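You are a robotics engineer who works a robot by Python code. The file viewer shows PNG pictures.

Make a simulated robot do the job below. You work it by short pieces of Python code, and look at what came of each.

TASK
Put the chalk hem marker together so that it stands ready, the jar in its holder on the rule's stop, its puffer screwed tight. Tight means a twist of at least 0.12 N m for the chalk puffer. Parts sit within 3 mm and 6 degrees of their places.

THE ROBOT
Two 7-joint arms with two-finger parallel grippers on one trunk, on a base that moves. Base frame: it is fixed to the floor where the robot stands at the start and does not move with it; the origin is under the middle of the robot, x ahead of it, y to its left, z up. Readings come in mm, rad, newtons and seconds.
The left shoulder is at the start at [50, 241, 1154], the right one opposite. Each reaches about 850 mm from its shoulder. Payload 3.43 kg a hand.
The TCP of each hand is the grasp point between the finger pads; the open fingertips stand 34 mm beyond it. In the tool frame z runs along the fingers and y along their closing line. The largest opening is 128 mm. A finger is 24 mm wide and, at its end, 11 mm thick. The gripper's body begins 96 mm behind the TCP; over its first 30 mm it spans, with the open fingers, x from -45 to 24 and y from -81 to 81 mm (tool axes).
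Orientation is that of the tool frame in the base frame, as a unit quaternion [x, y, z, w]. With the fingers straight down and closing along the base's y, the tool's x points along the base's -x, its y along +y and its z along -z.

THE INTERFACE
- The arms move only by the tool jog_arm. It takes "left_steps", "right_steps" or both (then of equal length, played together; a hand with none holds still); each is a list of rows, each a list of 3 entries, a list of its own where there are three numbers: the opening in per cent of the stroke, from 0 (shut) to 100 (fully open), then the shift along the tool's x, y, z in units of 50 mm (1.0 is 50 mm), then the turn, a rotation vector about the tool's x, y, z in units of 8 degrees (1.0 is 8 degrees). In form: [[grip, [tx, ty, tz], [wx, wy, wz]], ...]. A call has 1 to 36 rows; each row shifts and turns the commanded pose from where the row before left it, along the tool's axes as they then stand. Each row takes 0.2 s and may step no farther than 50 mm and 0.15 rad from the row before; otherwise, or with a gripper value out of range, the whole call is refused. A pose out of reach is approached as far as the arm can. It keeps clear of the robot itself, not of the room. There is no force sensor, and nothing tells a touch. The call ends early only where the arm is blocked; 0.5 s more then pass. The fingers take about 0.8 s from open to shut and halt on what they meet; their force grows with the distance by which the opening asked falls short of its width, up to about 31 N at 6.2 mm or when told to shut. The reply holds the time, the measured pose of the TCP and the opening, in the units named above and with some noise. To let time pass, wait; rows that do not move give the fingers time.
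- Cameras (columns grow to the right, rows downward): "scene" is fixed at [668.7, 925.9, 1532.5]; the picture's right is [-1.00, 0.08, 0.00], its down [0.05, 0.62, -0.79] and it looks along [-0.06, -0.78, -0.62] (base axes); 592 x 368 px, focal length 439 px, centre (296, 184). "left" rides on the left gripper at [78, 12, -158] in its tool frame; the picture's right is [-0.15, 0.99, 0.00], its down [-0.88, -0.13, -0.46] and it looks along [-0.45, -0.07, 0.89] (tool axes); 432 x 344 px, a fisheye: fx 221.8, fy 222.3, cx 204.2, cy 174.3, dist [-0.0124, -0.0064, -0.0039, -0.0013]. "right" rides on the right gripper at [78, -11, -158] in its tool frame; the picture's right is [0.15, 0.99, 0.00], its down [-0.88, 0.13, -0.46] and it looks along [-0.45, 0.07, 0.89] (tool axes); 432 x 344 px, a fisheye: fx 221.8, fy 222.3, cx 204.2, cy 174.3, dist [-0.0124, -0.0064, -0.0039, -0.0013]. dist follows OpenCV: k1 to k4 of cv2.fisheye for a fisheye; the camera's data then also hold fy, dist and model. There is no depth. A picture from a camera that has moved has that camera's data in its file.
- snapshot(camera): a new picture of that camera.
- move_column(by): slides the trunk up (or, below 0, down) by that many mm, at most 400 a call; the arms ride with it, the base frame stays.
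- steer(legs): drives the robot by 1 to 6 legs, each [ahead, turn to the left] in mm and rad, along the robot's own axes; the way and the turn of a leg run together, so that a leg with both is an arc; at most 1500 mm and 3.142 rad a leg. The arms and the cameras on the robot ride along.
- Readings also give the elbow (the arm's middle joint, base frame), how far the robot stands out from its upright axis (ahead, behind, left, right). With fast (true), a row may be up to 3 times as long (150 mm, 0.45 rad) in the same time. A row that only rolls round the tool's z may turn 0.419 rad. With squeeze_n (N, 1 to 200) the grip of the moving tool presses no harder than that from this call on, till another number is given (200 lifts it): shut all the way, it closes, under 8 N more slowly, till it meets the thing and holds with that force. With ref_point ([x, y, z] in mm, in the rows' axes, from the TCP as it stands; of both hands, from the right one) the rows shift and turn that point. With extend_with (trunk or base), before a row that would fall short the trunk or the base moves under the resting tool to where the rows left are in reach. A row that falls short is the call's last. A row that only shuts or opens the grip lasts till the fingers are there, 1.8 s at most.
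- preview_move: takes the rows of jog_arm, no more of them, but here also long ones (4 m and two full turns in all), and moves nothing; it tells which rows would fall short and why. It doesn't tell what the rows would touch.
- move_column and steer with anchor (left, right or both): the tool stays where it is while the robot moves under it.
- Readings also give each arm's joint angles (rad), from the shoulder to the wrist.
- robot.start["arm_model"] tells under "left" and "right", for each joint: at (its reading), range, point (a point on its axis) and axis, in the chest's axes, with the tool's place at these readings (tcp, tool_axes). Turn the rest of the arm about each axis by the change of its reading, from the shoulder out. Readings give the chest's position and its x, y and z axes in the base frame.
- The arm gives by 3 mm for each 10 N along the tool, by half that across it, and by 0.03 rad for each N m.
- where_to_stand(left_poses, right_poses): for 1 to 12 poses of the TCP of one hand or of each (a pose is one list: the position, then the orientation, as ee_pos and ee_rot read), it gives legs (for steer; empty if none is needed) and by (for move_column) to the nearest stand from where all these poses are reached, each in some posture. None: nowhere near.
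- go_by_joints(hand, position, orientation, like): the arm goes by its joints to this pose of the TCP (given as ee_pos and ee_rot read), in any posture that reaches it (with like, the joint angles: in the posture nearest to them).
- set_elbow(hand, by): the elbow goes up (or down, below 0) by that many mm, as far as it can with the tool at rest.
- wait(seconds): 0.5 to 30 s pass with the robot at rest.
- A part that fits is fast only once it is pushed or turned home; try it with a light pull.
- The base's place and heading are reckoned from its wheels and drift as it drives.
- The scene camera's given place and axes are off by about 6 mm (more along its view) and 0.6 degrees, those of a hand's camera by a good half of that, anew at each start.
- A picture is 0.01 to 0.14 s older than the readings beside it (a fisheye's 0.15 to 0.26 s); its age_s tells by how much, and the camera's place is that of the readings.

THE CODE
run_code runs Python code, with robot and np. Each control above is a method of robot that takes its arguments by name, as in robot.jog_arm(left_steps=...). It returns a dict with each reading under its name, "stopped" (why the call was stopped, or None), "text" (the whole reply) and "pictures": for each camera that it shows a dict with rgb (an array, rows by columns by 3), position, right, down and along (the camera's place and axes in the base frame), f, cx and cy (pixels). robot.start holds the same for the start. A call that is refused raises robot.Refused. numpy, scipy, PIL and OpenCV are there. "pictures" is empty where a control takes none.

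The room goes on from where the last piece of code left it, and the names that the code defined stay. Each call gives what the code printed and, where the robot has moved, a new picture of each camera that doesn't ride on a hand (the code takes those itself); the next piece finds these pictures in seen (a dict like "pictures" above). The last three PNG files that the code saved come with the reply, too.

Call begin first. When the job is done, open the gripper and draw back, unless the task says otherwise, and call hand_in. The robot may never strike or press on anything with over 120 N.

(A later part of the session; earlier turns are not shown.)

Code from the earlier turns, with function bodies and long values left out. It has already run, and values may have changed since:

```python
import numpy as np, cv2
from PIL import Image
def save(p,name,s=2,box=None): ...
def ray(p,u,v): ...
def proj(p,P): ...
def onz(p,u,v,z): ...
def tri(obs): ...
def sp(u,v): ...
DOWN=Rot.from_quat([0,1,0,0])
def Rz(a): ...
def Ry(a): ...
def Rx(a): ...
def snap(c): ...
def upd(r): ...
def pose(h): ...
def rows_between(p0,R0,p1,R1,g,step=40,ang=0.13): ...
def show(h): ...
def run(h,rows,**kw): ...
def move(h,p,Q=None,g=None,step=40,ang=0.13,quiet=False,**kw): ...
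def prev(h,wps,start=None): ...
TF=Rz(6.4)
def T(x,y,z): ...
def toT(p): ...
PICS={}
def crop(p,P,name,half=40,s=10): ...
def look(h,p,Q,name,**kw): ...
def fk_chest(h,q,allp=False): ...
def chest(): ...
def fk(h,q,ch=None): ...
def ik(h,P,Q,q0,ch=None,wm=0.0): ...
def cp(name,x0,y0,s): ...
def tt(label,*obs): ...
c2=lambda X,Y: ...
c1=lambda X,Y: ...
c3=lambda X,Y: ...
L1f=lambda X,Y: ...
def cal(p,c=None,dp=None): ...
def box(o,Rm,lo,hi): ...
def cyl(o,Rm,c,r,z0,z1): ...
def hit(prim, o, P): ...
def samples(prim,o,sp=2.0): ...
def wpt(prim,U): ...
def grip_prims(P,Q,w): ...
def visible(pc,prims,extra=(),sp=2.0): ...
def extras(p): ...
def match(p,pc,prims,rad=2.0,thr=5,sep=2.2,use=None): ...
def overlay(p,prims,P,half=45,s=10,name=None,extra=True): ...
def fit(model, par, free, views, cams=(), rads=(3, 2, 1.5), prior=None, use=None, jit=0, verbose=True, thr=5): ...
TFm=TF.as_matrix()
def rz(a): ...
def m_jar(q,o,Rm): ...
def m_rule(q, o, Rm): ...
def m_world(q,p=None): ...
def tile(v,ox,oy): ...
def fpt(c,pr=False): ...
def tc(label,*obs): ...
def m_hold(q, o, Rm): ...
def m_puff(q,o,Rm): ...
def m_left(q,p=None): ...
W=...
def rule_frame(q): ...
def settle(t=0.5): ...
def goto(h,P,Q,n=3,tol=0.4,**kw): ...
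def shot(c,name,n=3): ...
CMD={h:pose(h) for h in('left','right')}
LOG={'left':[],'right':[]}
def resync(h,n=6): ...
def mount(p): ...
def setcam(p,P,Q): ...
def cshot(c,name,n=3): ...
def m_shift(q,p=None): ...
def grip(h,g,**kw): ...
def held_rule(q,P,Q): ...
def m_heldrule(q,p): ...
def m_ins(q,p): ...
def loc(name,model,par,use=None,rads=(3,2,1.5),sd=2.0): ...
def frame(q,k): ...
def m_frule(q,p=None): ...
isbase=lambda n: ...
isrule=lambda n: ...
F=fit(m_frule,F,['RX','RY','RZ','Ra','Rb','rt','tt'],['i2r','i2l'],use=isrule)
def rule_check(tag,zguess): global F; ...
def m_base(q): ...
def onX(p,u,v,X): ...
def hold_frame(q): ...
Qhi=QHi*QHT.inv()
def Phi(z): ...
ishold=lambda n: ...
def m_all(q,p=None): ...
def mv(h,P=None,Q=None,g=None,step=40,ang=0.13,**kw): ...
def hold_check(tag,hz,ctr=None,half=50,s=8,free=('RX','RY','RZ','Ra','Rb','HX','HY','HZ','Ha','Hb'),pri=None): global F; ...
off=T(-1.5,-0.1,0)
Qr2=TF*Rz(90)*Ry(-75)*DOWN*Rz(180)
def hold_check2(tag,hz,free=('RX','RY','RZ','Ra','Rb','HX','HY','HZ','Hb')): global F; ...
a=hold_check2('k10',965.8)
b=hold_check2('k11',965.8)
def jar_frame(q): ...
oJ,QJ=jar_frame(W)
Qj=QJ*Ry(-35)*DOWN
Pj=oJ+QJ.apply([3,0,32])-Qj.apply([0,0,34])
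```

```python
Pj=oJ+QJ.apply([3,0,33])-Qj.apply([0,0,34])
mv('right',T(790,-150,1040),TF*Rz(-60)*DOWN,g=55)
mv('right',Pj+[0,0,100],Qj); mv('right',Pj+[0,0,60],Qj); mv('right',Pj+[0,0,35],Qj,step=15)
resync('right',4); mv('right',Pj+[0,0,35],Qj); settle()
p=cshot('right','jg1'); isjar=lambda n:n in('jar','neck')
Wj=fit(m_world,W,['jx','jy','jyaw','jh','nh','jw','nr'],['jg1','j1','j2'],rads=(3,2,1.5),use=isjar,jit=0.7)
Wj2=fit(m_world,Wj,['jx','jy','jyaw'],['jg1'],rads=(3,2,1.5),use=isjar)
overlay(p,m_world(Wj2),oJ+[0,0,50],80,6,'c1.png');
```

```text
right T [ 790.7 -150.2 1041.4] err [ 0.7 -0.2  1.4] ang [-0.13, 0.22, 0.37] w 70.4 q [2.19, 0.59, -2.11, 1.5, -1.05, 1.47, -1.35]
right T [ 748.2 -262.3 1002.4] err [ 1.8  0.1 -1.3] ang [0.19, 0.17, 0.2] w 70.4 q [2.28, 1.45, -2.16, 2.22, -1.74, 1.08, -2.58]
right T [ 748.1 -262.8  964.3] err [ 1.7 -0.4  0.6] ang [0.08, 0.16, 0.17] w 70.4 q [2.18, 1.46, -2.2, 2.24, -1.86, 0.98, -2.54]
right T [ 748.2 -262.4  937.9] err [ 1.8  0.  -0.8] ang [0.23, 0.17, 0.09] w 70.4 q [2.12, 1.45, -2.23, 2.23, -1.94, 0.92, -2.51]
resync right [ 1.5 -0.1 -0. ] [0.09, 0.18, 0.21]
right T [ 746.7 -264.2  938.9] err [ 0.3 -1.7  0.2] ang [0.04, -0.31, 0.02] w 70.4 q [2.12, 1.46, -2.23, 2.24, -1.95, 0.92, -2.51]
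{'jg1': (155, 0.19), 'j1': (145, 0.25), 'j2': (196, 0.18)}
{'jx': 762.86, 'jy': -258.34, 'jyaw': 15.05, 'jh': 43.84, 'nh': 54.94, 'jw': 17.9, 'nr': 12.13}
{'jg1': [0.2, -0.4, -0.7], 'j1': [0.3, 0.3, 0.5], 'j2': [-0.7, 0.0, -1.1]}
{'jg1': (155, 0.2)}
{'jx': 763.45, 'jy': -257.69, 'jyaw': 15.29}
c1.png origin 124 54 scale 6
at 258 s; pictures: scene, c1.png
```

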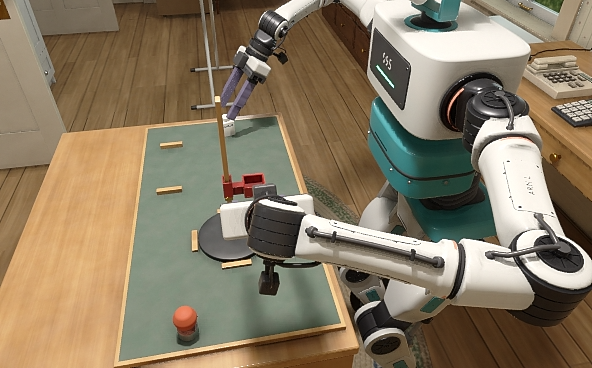

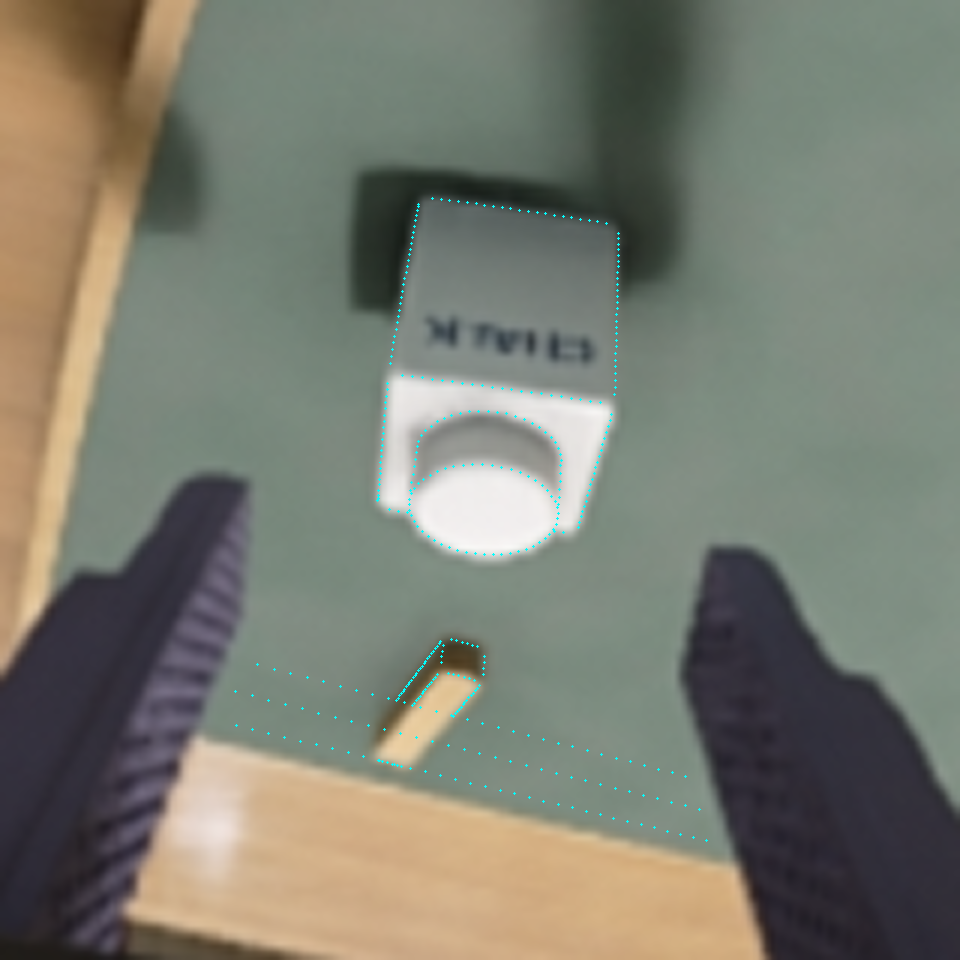

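```python
W.update({k:Wj[k] for k in('jh','nh','jw','nr')}); W.update(jx=763.2,jy=-257.9,jyaw=15.1)
oJ,QJ=jar_frame(W); Qj=QJ*Ry(-35)*DOWN; Pj=oJ+QJ.apply([3,0,33])-Qj.apply([0,0,34])
mv('right',Pj,Qj,step=10); settle(); cshot('right','jg2')
grip('right',33); grip('right',0); cshot('right','jg3')
mv('right',Pj+[0,0,10],step=5); mv('right',Pj+[0,0,100],step=30); settle(); cshot('right','jg4')
Image.fromarray(np.hstack([cv2.resize(PICS[v]['rgb'][80:230,130:280],None,fx=4,fy=4,interpolation=cv2.INTER_CUBIC) for v in('jg2','jg3','jg4')])).save('c1.png')
oJT=Qj.inv().apply(oJ-Pj); QJT=Qj.inv()*QJ
Qji=TF*QJT.inv()
def Pji(x,y,z): return T(x,y,z)-Qji.apply(oJT)
print(toT(Pji(728.8,163.8,970)))
```

```text
right T [ 747.6 -262.6  903.9] err [ 0.3 -0.4  0.2] ang [0.04, -0.31, -0.1] w 70.4 q [1.99, 1.44, -2.23, 2.22, -2.06, 0.84, -2.44]
right width 42.3
right width 35.0
right T [ 747.8 -263.5  912.3] err [ 0.5 -1.3 -1.4] ang [0.04, -0.31, -0.1] w 35.0 q [2.01, 1.45, -2.21, 2.23, -2.03, 0.87, -2.47]
right T [ 747.5 -261.5 1004.4] err [0.2 0.7 0.7] ang [0.03, -0.17, -0.11] w 35.0 q [2.15, 1.46, -2.01, 2.23, -1.75, 1.11, -2.58]
[ 712.3  163.8 1030.9]
at 265 s; pictures: scene, c1.png
```

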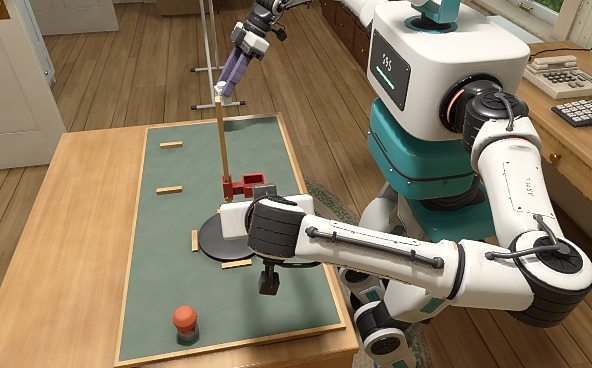

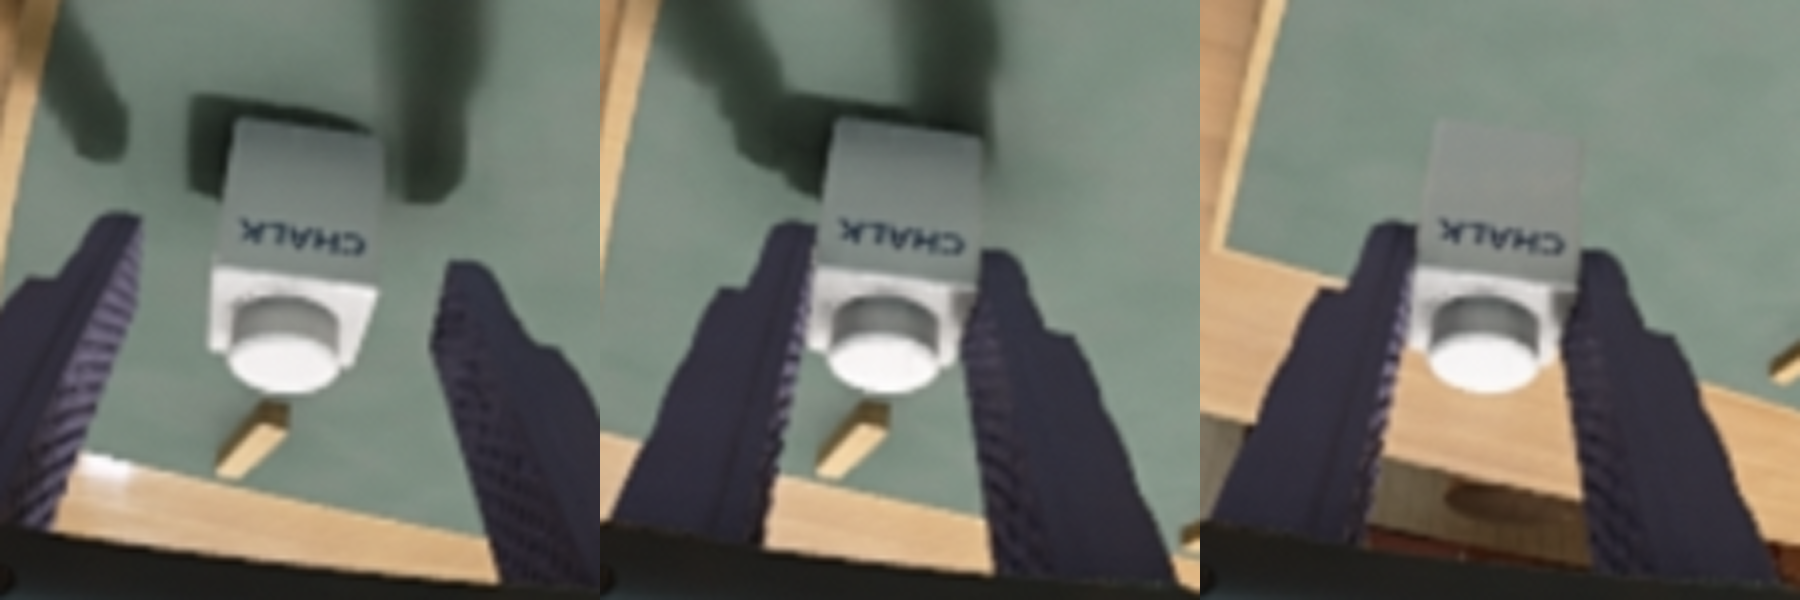

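```python
mv('left',T(730,275,1020),TF*Rz(-90)*Ry(-55)*DOWN,g=100)
mv('right',T(730,-100,1090),Qji); mv('right',Pji(722,163.8,1030),Qji,step=30); mv('right',Pji(728.8,163.8,1003),Qji,step=10)
F.update({k:W[k] for k in('jh','nh','jw','nr')}); F.update(JX=728.8,JY=163.8,JZ=1003,Ja=0,Jb=0,Jc=0)
def m_all(q,p=None):
    d=m_frule(q); d.update(m_hold(q,*frame(q,'H'))); d.update(m_jar(q,*frame(q,'J'))); return d
def jar_check(tag,jz,hf=('HX','HY','HZ','Hb','Hc')):
    global F
    settle(); pr=cshot('right',tag+'r'); pl=cshot('left',tag+'l')
    G_=dict(F,JZ=jz)
    st=lambda n:isbase(n) or isrule(n)
    loc(tag+'r',m_all,G_,use=st); loc(tag+'l',m_all,G_,use=st)
    F=fit(m_all,G_,list(hf)+['JX','JY','JZ','Jb','Jc'],[tag+'r',tag+'l'],use=lambda n:isjar(n) or ishold(n),prior={'Hb':(0,1),'Jb':(0,1),'Hc':(90,1),'Jc':(0,0.5)})
    oh,Rh=frame(F,'H'); oj,Rj=frame(F,'J'); print('jar bottom from cup centre/bottom',toT(oj-(oh+Rh@[0,F['ud'],0])))
    c=oh+T(-52,0,30)
    return np.hstack([overlay(pr,m_all(F),c,55,7),overlay(pl,m_all(F),c,55,7)])
a=jar_check('m1',1003); Image.fromarray(a).save('c1.png')
```

```text
left T [ 729.6  275.5 1023.2] err [-0.4  0.5  3.2] ang [0.08, -0.23, 0.02] w 128.0 q [1.41, 1.25, -1.36, 1.73, 2.42, -1.23, -1.23]
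right T [ 731.1 -100.5 1090.3] err [ 1.1 -0.5  0.3] ang [0.03, -0.09, -0.02] w 35.0 q [2.24, 0.8, -1.8, 2.25, -1.65, 1.4, -1.69]
right T [ 703.8  163.8 1094. ] err [-1.7 -0.   3.1] ang [0.03, -0.09, -0.02] w 35.0 q [2.23, -0.1, -1.68, 1.68, -1.54, 1.44, -1.37]
right T [ 711.8  162.8 1063.7] err [-0.5 -1.  -0.2] ang [0.11, 0.01, 0.13] w 35.0 q [2.18, -0.11, -1.74, 1.7, -1.59, 1.4, -1.33]
m1r camera moved by [-0.92, -0.47, 1.48]
m1l camera moved by [-0.62, 0.98, 2.95]
{'m1r': (188, 0.42), 'm1l': (211, 0.53)}
{'HX': 779.72, 'HY': 163.48, 'HZ': 965.15, 'Hb': 0.88, 'Hc': 89.42, 'JX': 729.44, 'JY': 162.98, 'JZ': 1004.13, 'Jb': 0.14, 'Jc': 0.07}
jar bottom from cup centre/bottom [ 1.5 -1.  38.2]
at 271 s; pictures: scene, c1.png
```

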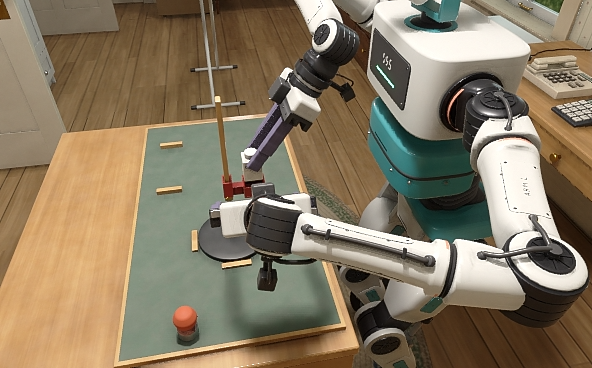

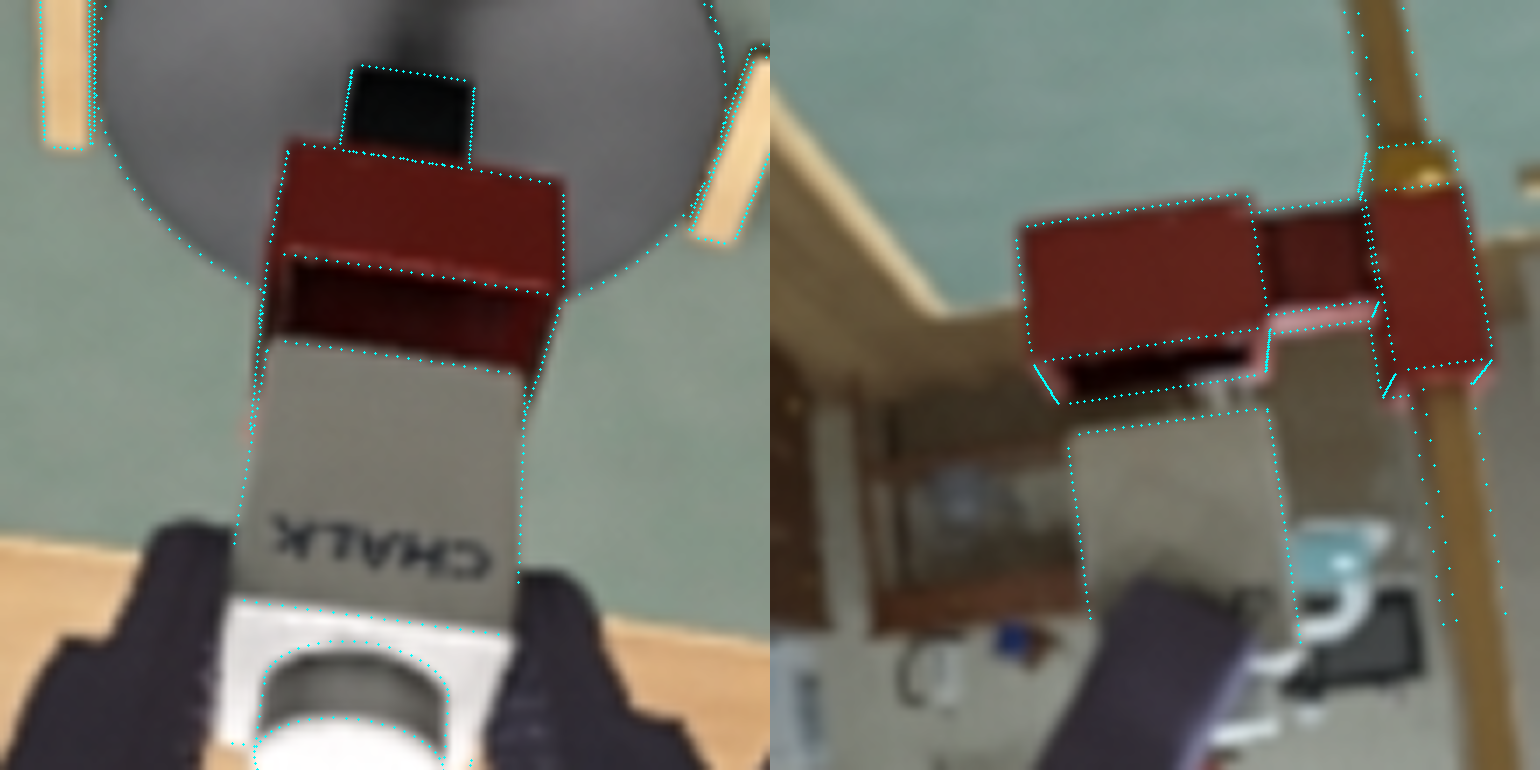

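```python
mv('right',Pji(727.6,164.8,994),Qji,step=4)
a=jar_check('m2',995); Image.fromarray(a).save('c1.png')
```

```text
right T [ 711.   163.5 1055.9] err [-0.1 -1.3  1. ] ang [0.03, -0.09, -0.02] w 35.0 q [2.17, -0.12, -1.75, 1.71, -1.6, 1.4, -1.31]
m2r camera moved by [-0.79, -0.48, 1.9]
m2l camera moved by [-0.63, 0.9, 3.0]
{'m2r': (169, 0.39), 'm2l': (202, 0.39)}
{'HX': 779.74, 'HY': 162.81, 'HZ': 965.43, 'Hb': 0.68, 'Hc': 88.97, 'JX': 728.59, 'JY': 164.01, 'JZ': 995.24, 'Jb': 0.44, 'Jc': 0.57}
jar bottom from cup centre/bottom [ 0.6  0.3 29.2]
at 272 s; pictures: scene, c1.png
```

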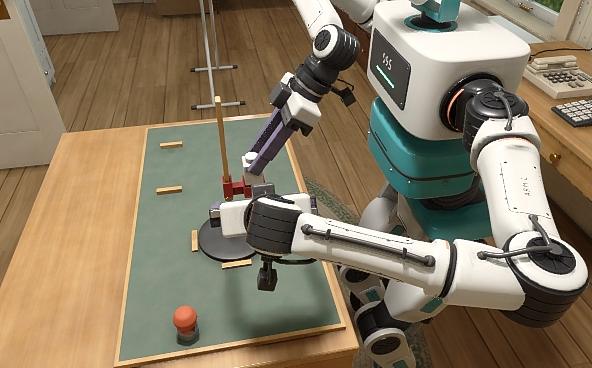

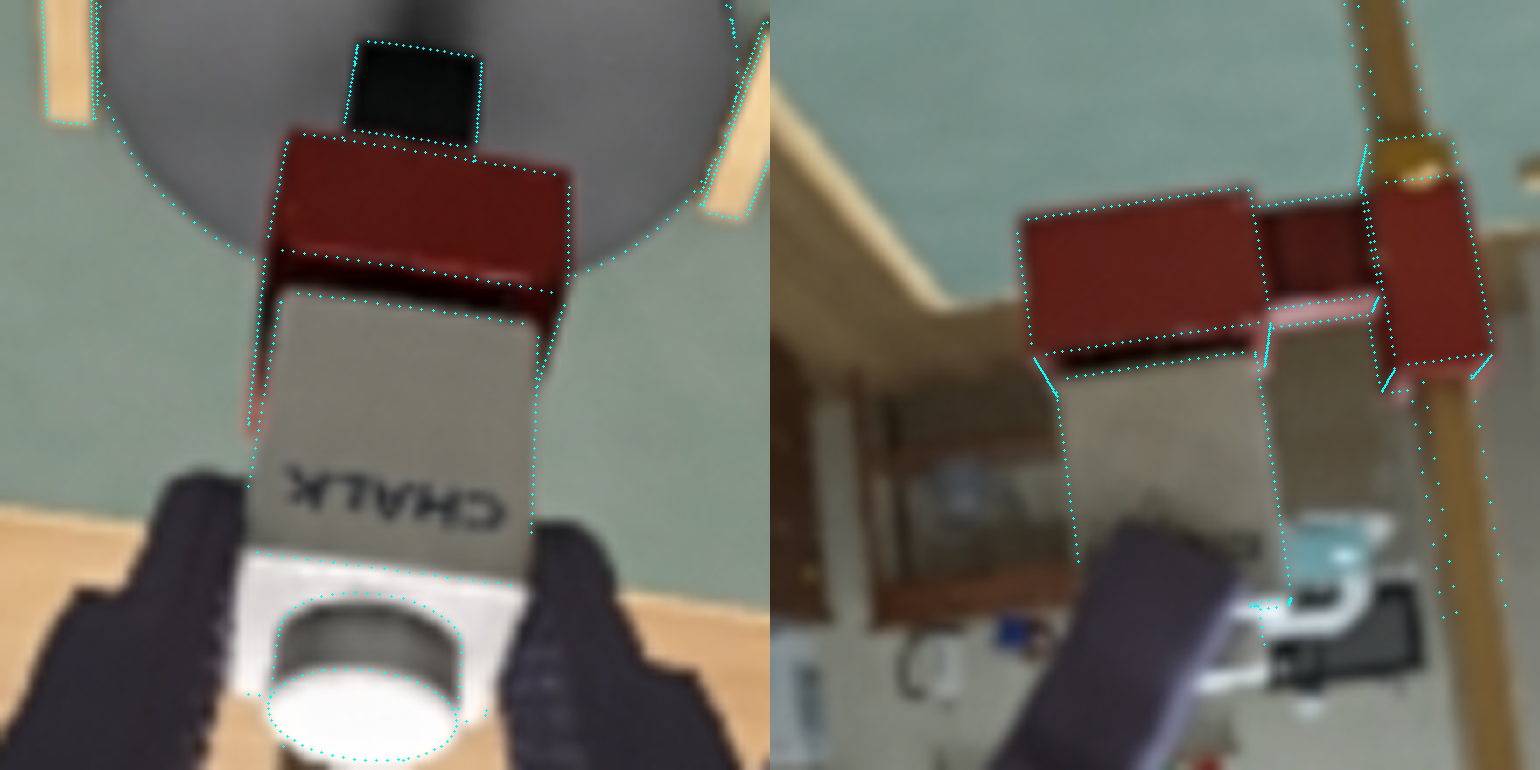

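```python
mv('right',Pji(727.3,164.6,985),Qji,step=1.5)
a=jar_check('m3',986)
if LOG['right'][-1][2]<3.2 and F['JZ']<987.5:
    mv('right',Pji(727.3,164.6,972),Qji,step=2)
    b=jar_check('m4',973); a=np.vstack([a,b])
Image.fromarray(a).save('c1.png')
```

```text
right T [ 710.5  163.9 1045.6] err [-0.3 -0.7 -0.3] ang [-0.0, 0.02, 0.09] w 35.0 q [2.16, -0.12, -1.76, 1.72, -1.62, 1.38, -1.3]
m3r camera moved by [-1.16, -0.25, 1.54]
m3l camera moved by [-0.62, 0.93, 3.0]
{'m3r': (163, 0.25), 'm3l': (212, 0.51)}
{'HX': 779.75, 'HY': 162.81, 'HZ': 965.9, 'Hb': -0.58, 'Hc': 89.0, 'JX': 730.34, 'JY': 163.88, 'JZ': 987.69, 'Jb': -3.69, 'Jc': 0.46}
jar bottom from cup centre/bottom [ 2.3  0.2 22.3]
at 275 s; pictures: scene, c1.png
```

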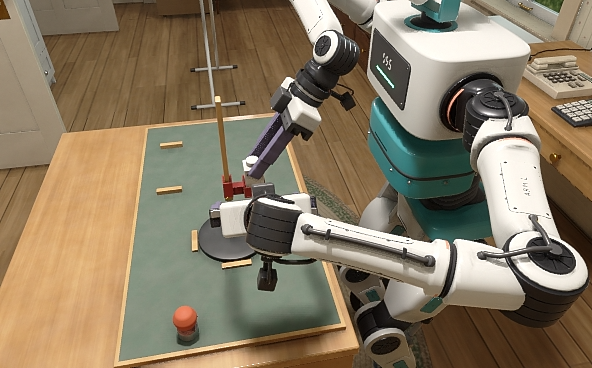

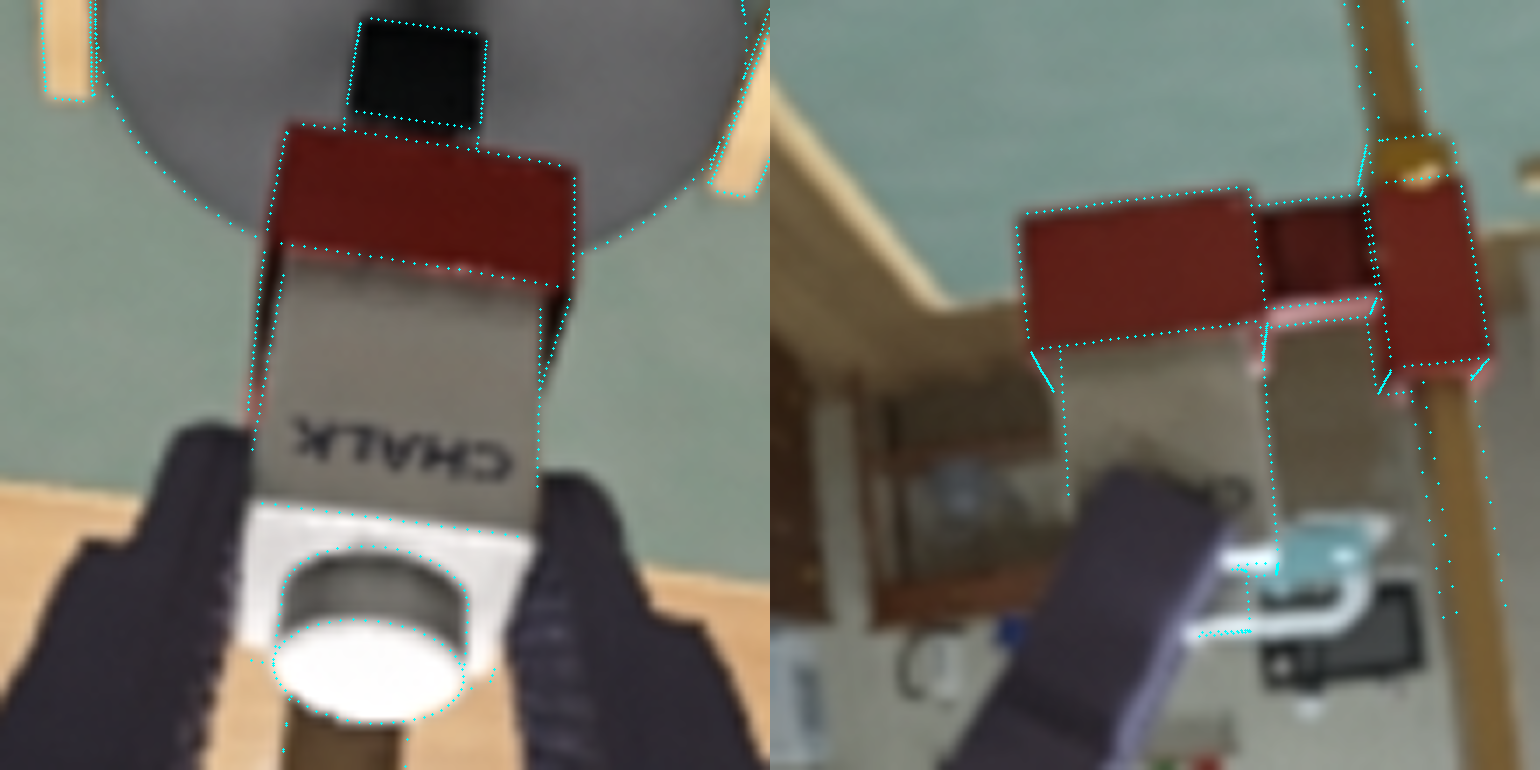

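```python
def cmp(a,b,boxx,s=5):
    A,B=[PICS[v]['rgb'][boxx[1]:boxx[3],boxx[0]:boxx[2]].astype(float) for v in(a,b)]
    D=np.clip(128+2*(B-A),0,255)
    return cv2.resize(np.hstack([A,B,D]).astype(np.uint8),None,fx=s,fy=s,interpolation=cv2.INTER_CUBIC)
print(proj(cal(PICS['m3l']),T(729,164,1000)))
Image.fromarray(np.vstack([cmp('m2r','m3r',(155,85,255,185)),cmp('m2l','m3l',(150,115,250,215))])).save('c1.png')
```

```text
[[210.2 163.8]]
at 275 s; pictures: c1.png
```

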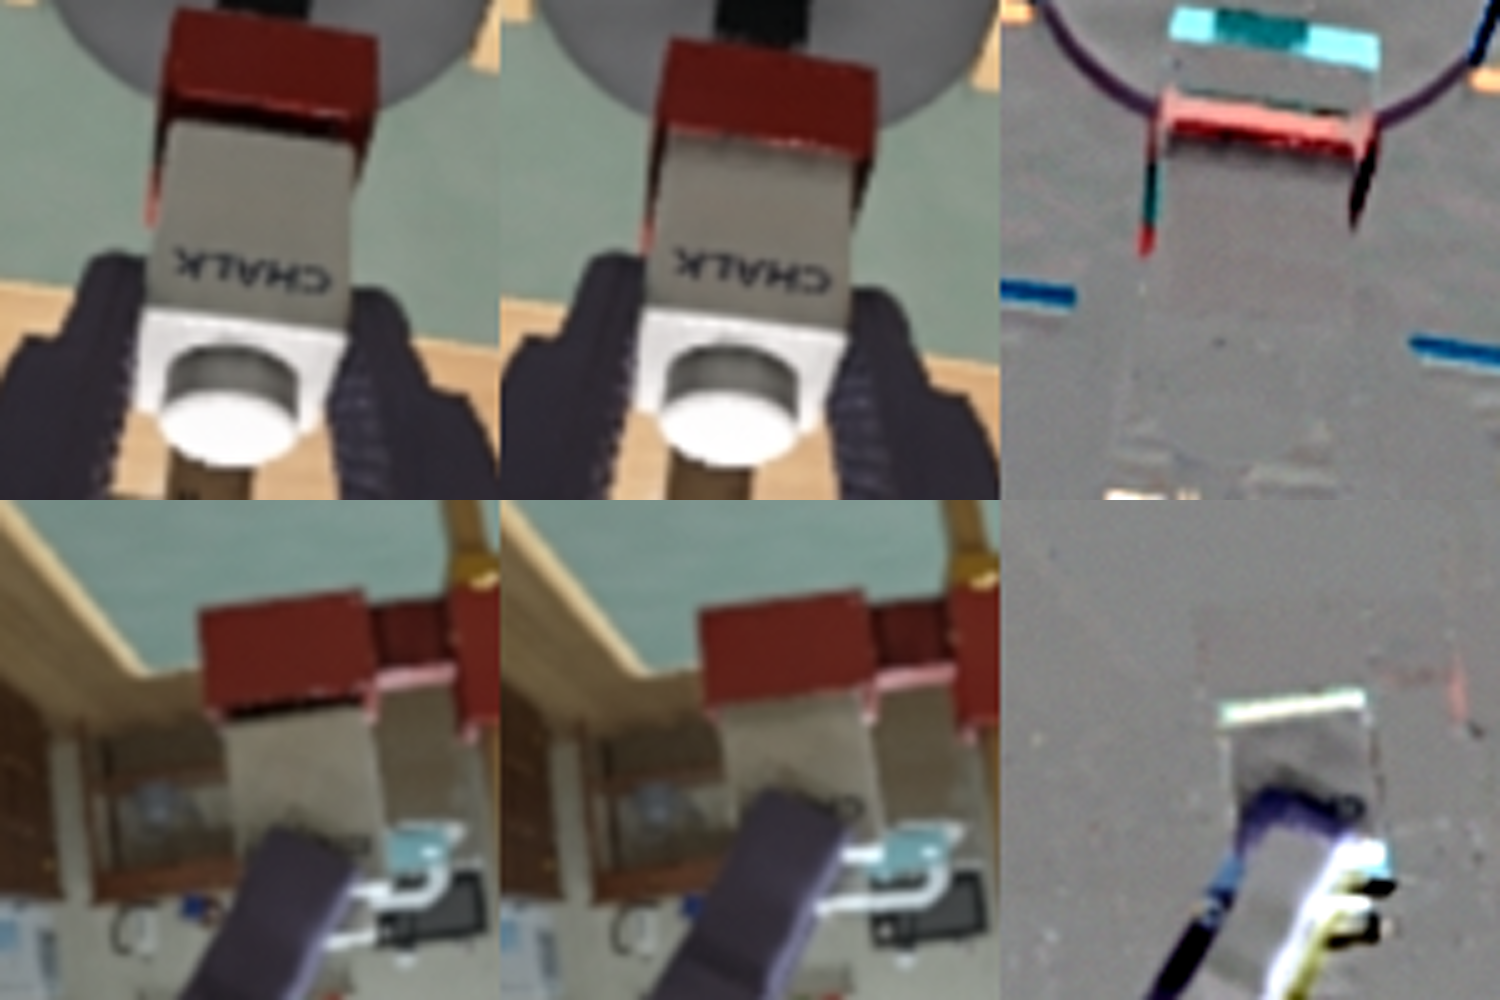

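```python
ims=[]
for k,z in enumerate([976,971,969,967.5]):
    mv('right',Pji(727.3,164.6,z),Qji,step=2); settle(); cshot('right','m5r%d'%k); cshot('left','m5l%d'%k)
    if k>0: ims.append(np.hstack([cmp('m5r%d'%(k-1),'m5r%d'%k,(155,85,255,185),3),cmp('m5l%d'%(k-1),'m5l%d'%k,(165,115,265,215),3)]))
    if LOG['right'][-1][2]>3.5: break
Image.fromarray(np.vstack(ims)).save('c1.png')
```

```text
right T [ 710.5  165.3 1037.1] err [-0.3  0.7  0.2] ang [-0.0, 0.02, 0.09] w 35.0 q [2.15, -0.13, -1.78, 1.72, -1.64, 1.37, -1.28]
right T [ 711.4  164.5 1032.3] err [ 0.6 -0.1  0.4] ang [-0.0, 0.02, 0.09] w 35.0 q [2.14, -0.13, -1.78, 1.73, -1.64, 1.37, -1.27]
right T [ 711.5  163.5 1030.6] err [ 0.7 -1.1  0.7] ang [0.03, 0.02, -0.02] w 35.0 q [2.14, -0.13, -1.79, 1.73, -1.65, 1.37, -1.27]
right T [ 710.6  163.6 1029.8] err [-0.2 -1.   1.4] ang [0.12, -0.35, 0.02] w 35.0 q [2.14, -0.14, -1.79, 1.73, -1.65, 1.37, -1.26]
at 280 s; pictures: scene, c1.png
```

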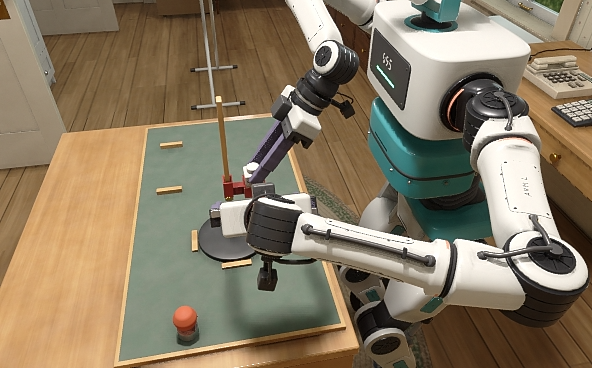

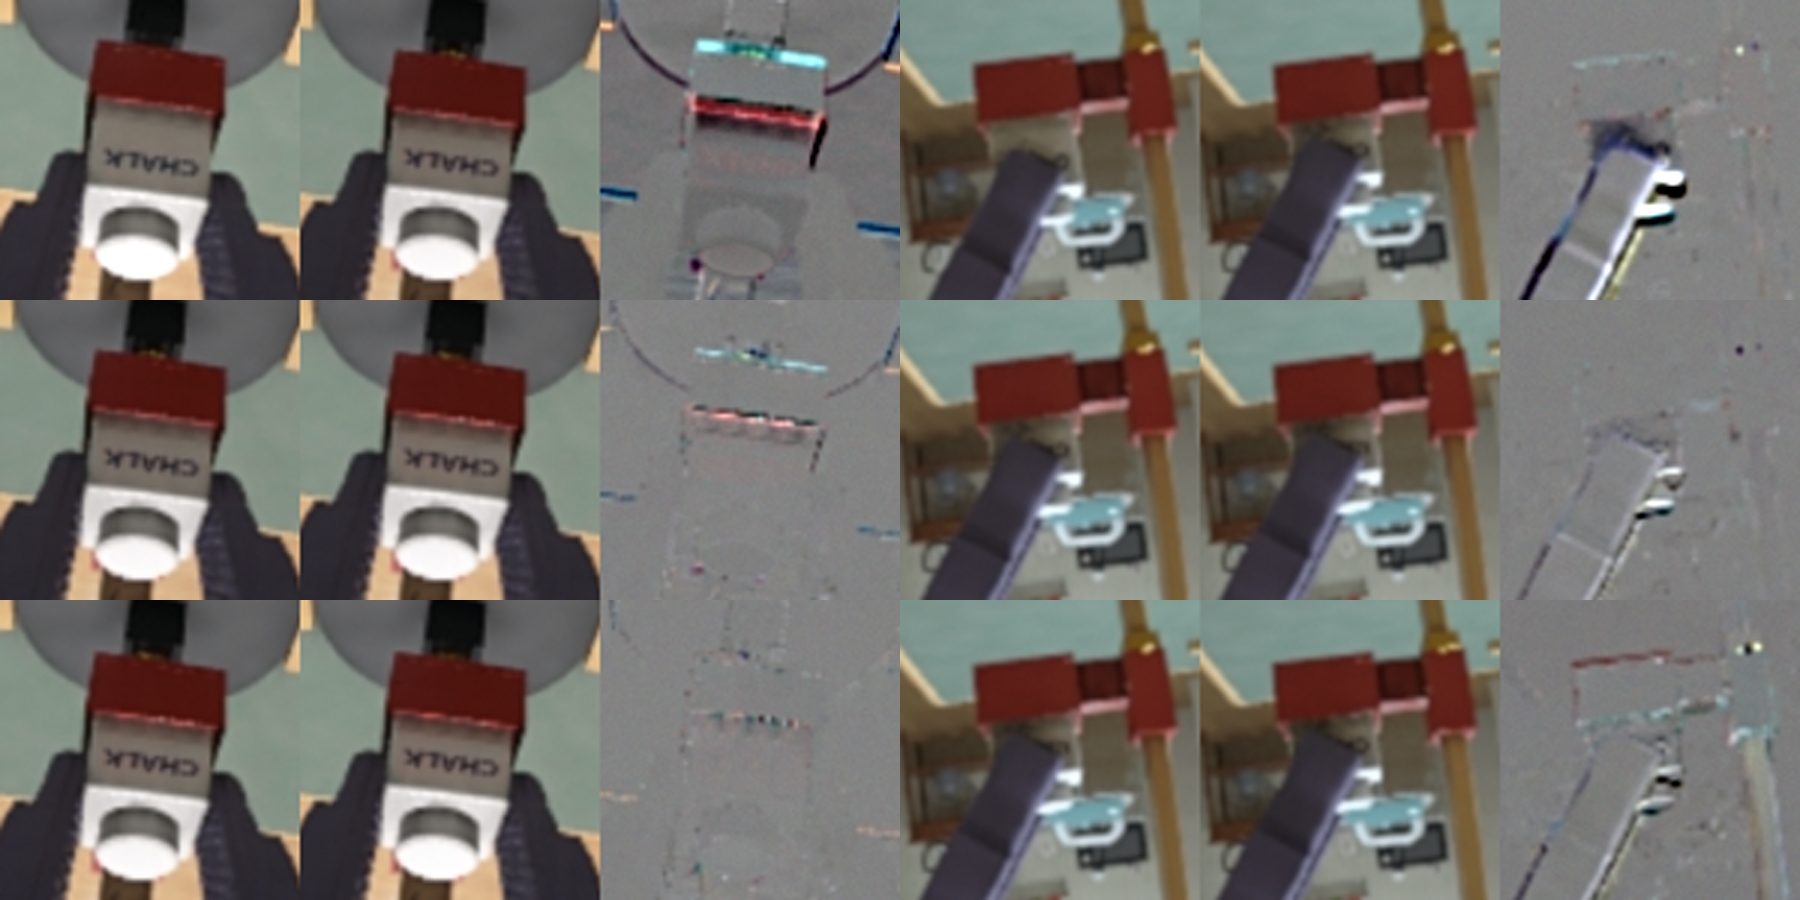

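```python
mv('right',Pji(727.3,164.6,968.5),Qji,step=1)
grip('right',30); grip('right',50)
mv('right',CMD['right'][0]+T(-12,0,30),step=10); mv('right',CMD['right'][0]+T(0,0,10),g=70)
F.update(JX=728,JY=164,Jb=0,Jc=0,Hb=0)
a=jar_check('m6',970); Image.fromarray(a).save('c1.png')
```

```text
right T [ 710.5  163.6 1029.7] err [-0.3 -1.   0.3] ang [0.12, -0.35, 0.02] w 35.0 q [2.14, -0.14, -1.79, 1.73, -1.65, 1.37, -1.26]
right width 37.9
right width 64.1
right T [ 699.5  163.3 1059.6] err [ 0.7 -1.3  0.2] ang [0.13, -0.21, 0.01] w 64.1 q [2.19, -0.12, -1.73, 1.73, -1.59, 1.41, -1.29]
right T [ 698.9  163.3 1069.9] err [ 0.1 -1.3  0.5] ang [0.1, -0.21, 0.12] w 89.9 q [2.2, -0.11, -1.71, 1.72, -1.58, 1.43, -1.31]
m6r camera moved by [0.52, -0.13, 1.85]
m6l camera moved by [-0.64, 0.91, 2.96]
{'m6r': (185, 0.22), 'm6l': (204, 0.26)}
{'HX': 779.99, 'HY': 164.28, 'HZ': 966.57, 'Hb': -1.81, 'Hc': 90.09, 'JX': 730.09, 'JY': 164.11, 'JZ': 971.53, 'Jb': -4.65, 'Jc': -0.23}
jar bottom from cup centre/bottom [ 1.8 -0.1  6.6]
at 285 s; pictures: scene, c1.png
```

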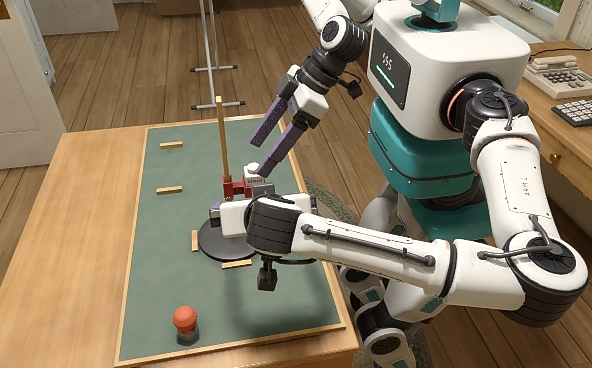

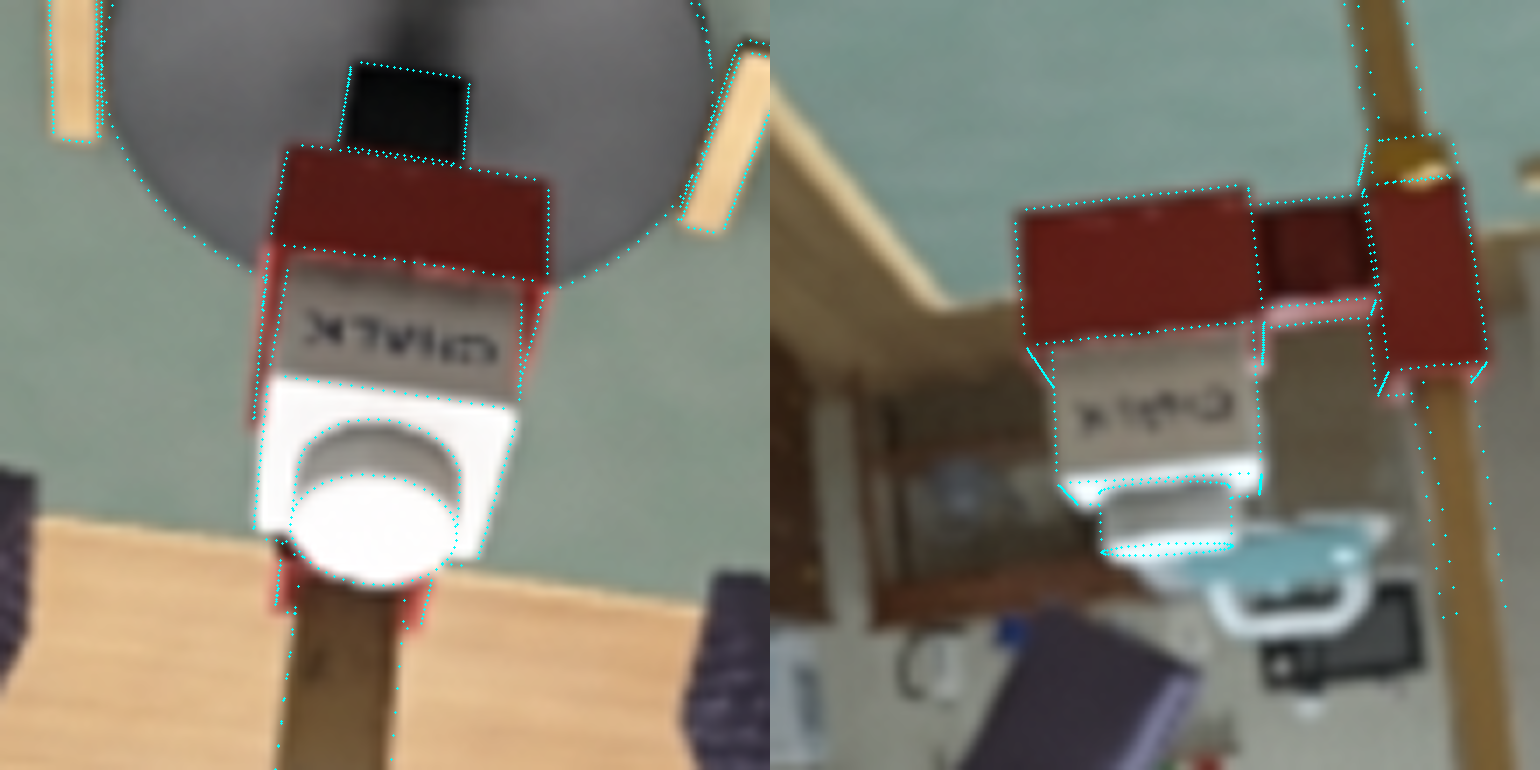

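```python
def ontool(p,u,v,x):
    o,d=ray(cal(p),u,v); P,Q=p['tcp']; o=Q.inv().apply(o-P); d=Q.inv().apply(d); return o+d*(x-o[0])/d[0]
g2=cp('g2',92,44,5); print('w',PICS['g2']['w'])
for a in [(432,458),(378,456),(345,537),(303,540),(230,690),(152,820),(285,845),(688,492),(738,500),(778,598),(820,607),(900,770),(957,912),(815,905)]: print(a,ontool(*g2(*a),12))
save(PICS['i11r'],'c2.png',6,(220,40,400,260))
mv('left',T(760,330,1030),TF*Rz(-90)*Ry(-45)*DOWN)
mv('left',T(876,382,990),TF*Rz(-90)*DOWN,g=60)
mv('left',T(876,382,960),TF*Rz(-90)*DOWN); settle(); p=cshot('left','pa1')
mv('left',T(876,382,960),TF*DOWN); settle(); p2_=cshot('left','pa2')
mv('left',T(876,382,960),TF*Rz(90)*DOWN); settle(); p3_=cshot('left','pa3')
W.update(er=20,ez=43,fr=14.5,fz=57,pr=17,ph=16.5,nz=13.5,nl=28)
Image.fromarray(np.hstack([overlay(PICS[v],m_left(W),T(876,382,875),35,8) for v in('pa1','pa2','pa3')])).save('c1.png')
```

```text
w 44.7
(432, 458) [ 12.  -24.8  34.9]
(378, 456) [ 12.  -34.6  32.3]
(345, 537) [ 12.  -33.5  -8. ]
(303, 540) [ 12.  -39.4 -11.1]
(230, 690) [ 12.  -38.4 -56.2]
(152, 820) [ 12.  -39.6 -81.6]
(285, 845) [ 12.  -26.4 -82.2]
(688, 492) [12.  23.7 35.4]
(738, 500) [12.  33.4 35.2]
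(778, 598) [12.  33.1 -9.5]
(820, 607) [ 12.   39.7 -10.6]
(900, 770) [ 12.   40.1 -55.8]
(957, 912) [ 12.   39.4 -82. ]
(815, 905) [ 12.   24.  -82.4]
left T [ 759.3  330.9 1033.9] err [-0.7  0.9  3.9] ang [0.12, 0.09, -0.03] w 128.0 q [1.52, 1.18, -1.36, 1.53, 2.28, -1.45, -1.21]
left T [875.5 382.2 992.7] err [-0.5  0.2  2.7] ang [0.09, 0.08, 0.09] w 77.2 q [1.76, 0.66, -1.65, 1.04, 1.68, -1.68, -1.19]
left T [875.1 381.3 963.5] err [-0.9 -0.7  3.5] ang [0.15, -0.17, 0.09] w 77.2 q [1.7, 0.68, -1.65, 1.07, 1.66, -1.63, -1.18]
left T [875.9 382.8 964. ] err [-0.1  0.8  4. ] ang [0.34, -0.02, 0.14] w 77.2 q [1.7, 0.67, -1.66, 1.06, 1.66, -1.62, 0.39]
left T [873.9 382.6 963.6] err [-2.1  0.6  3.6] ang [0.22, -0.42, -0.08] w 77.2 q [1.73, 0.68, -1.7, 1.08, 1.69, -1.6, 1.96]
at 296 s; pictures: scene, c2.png, c1.png
```

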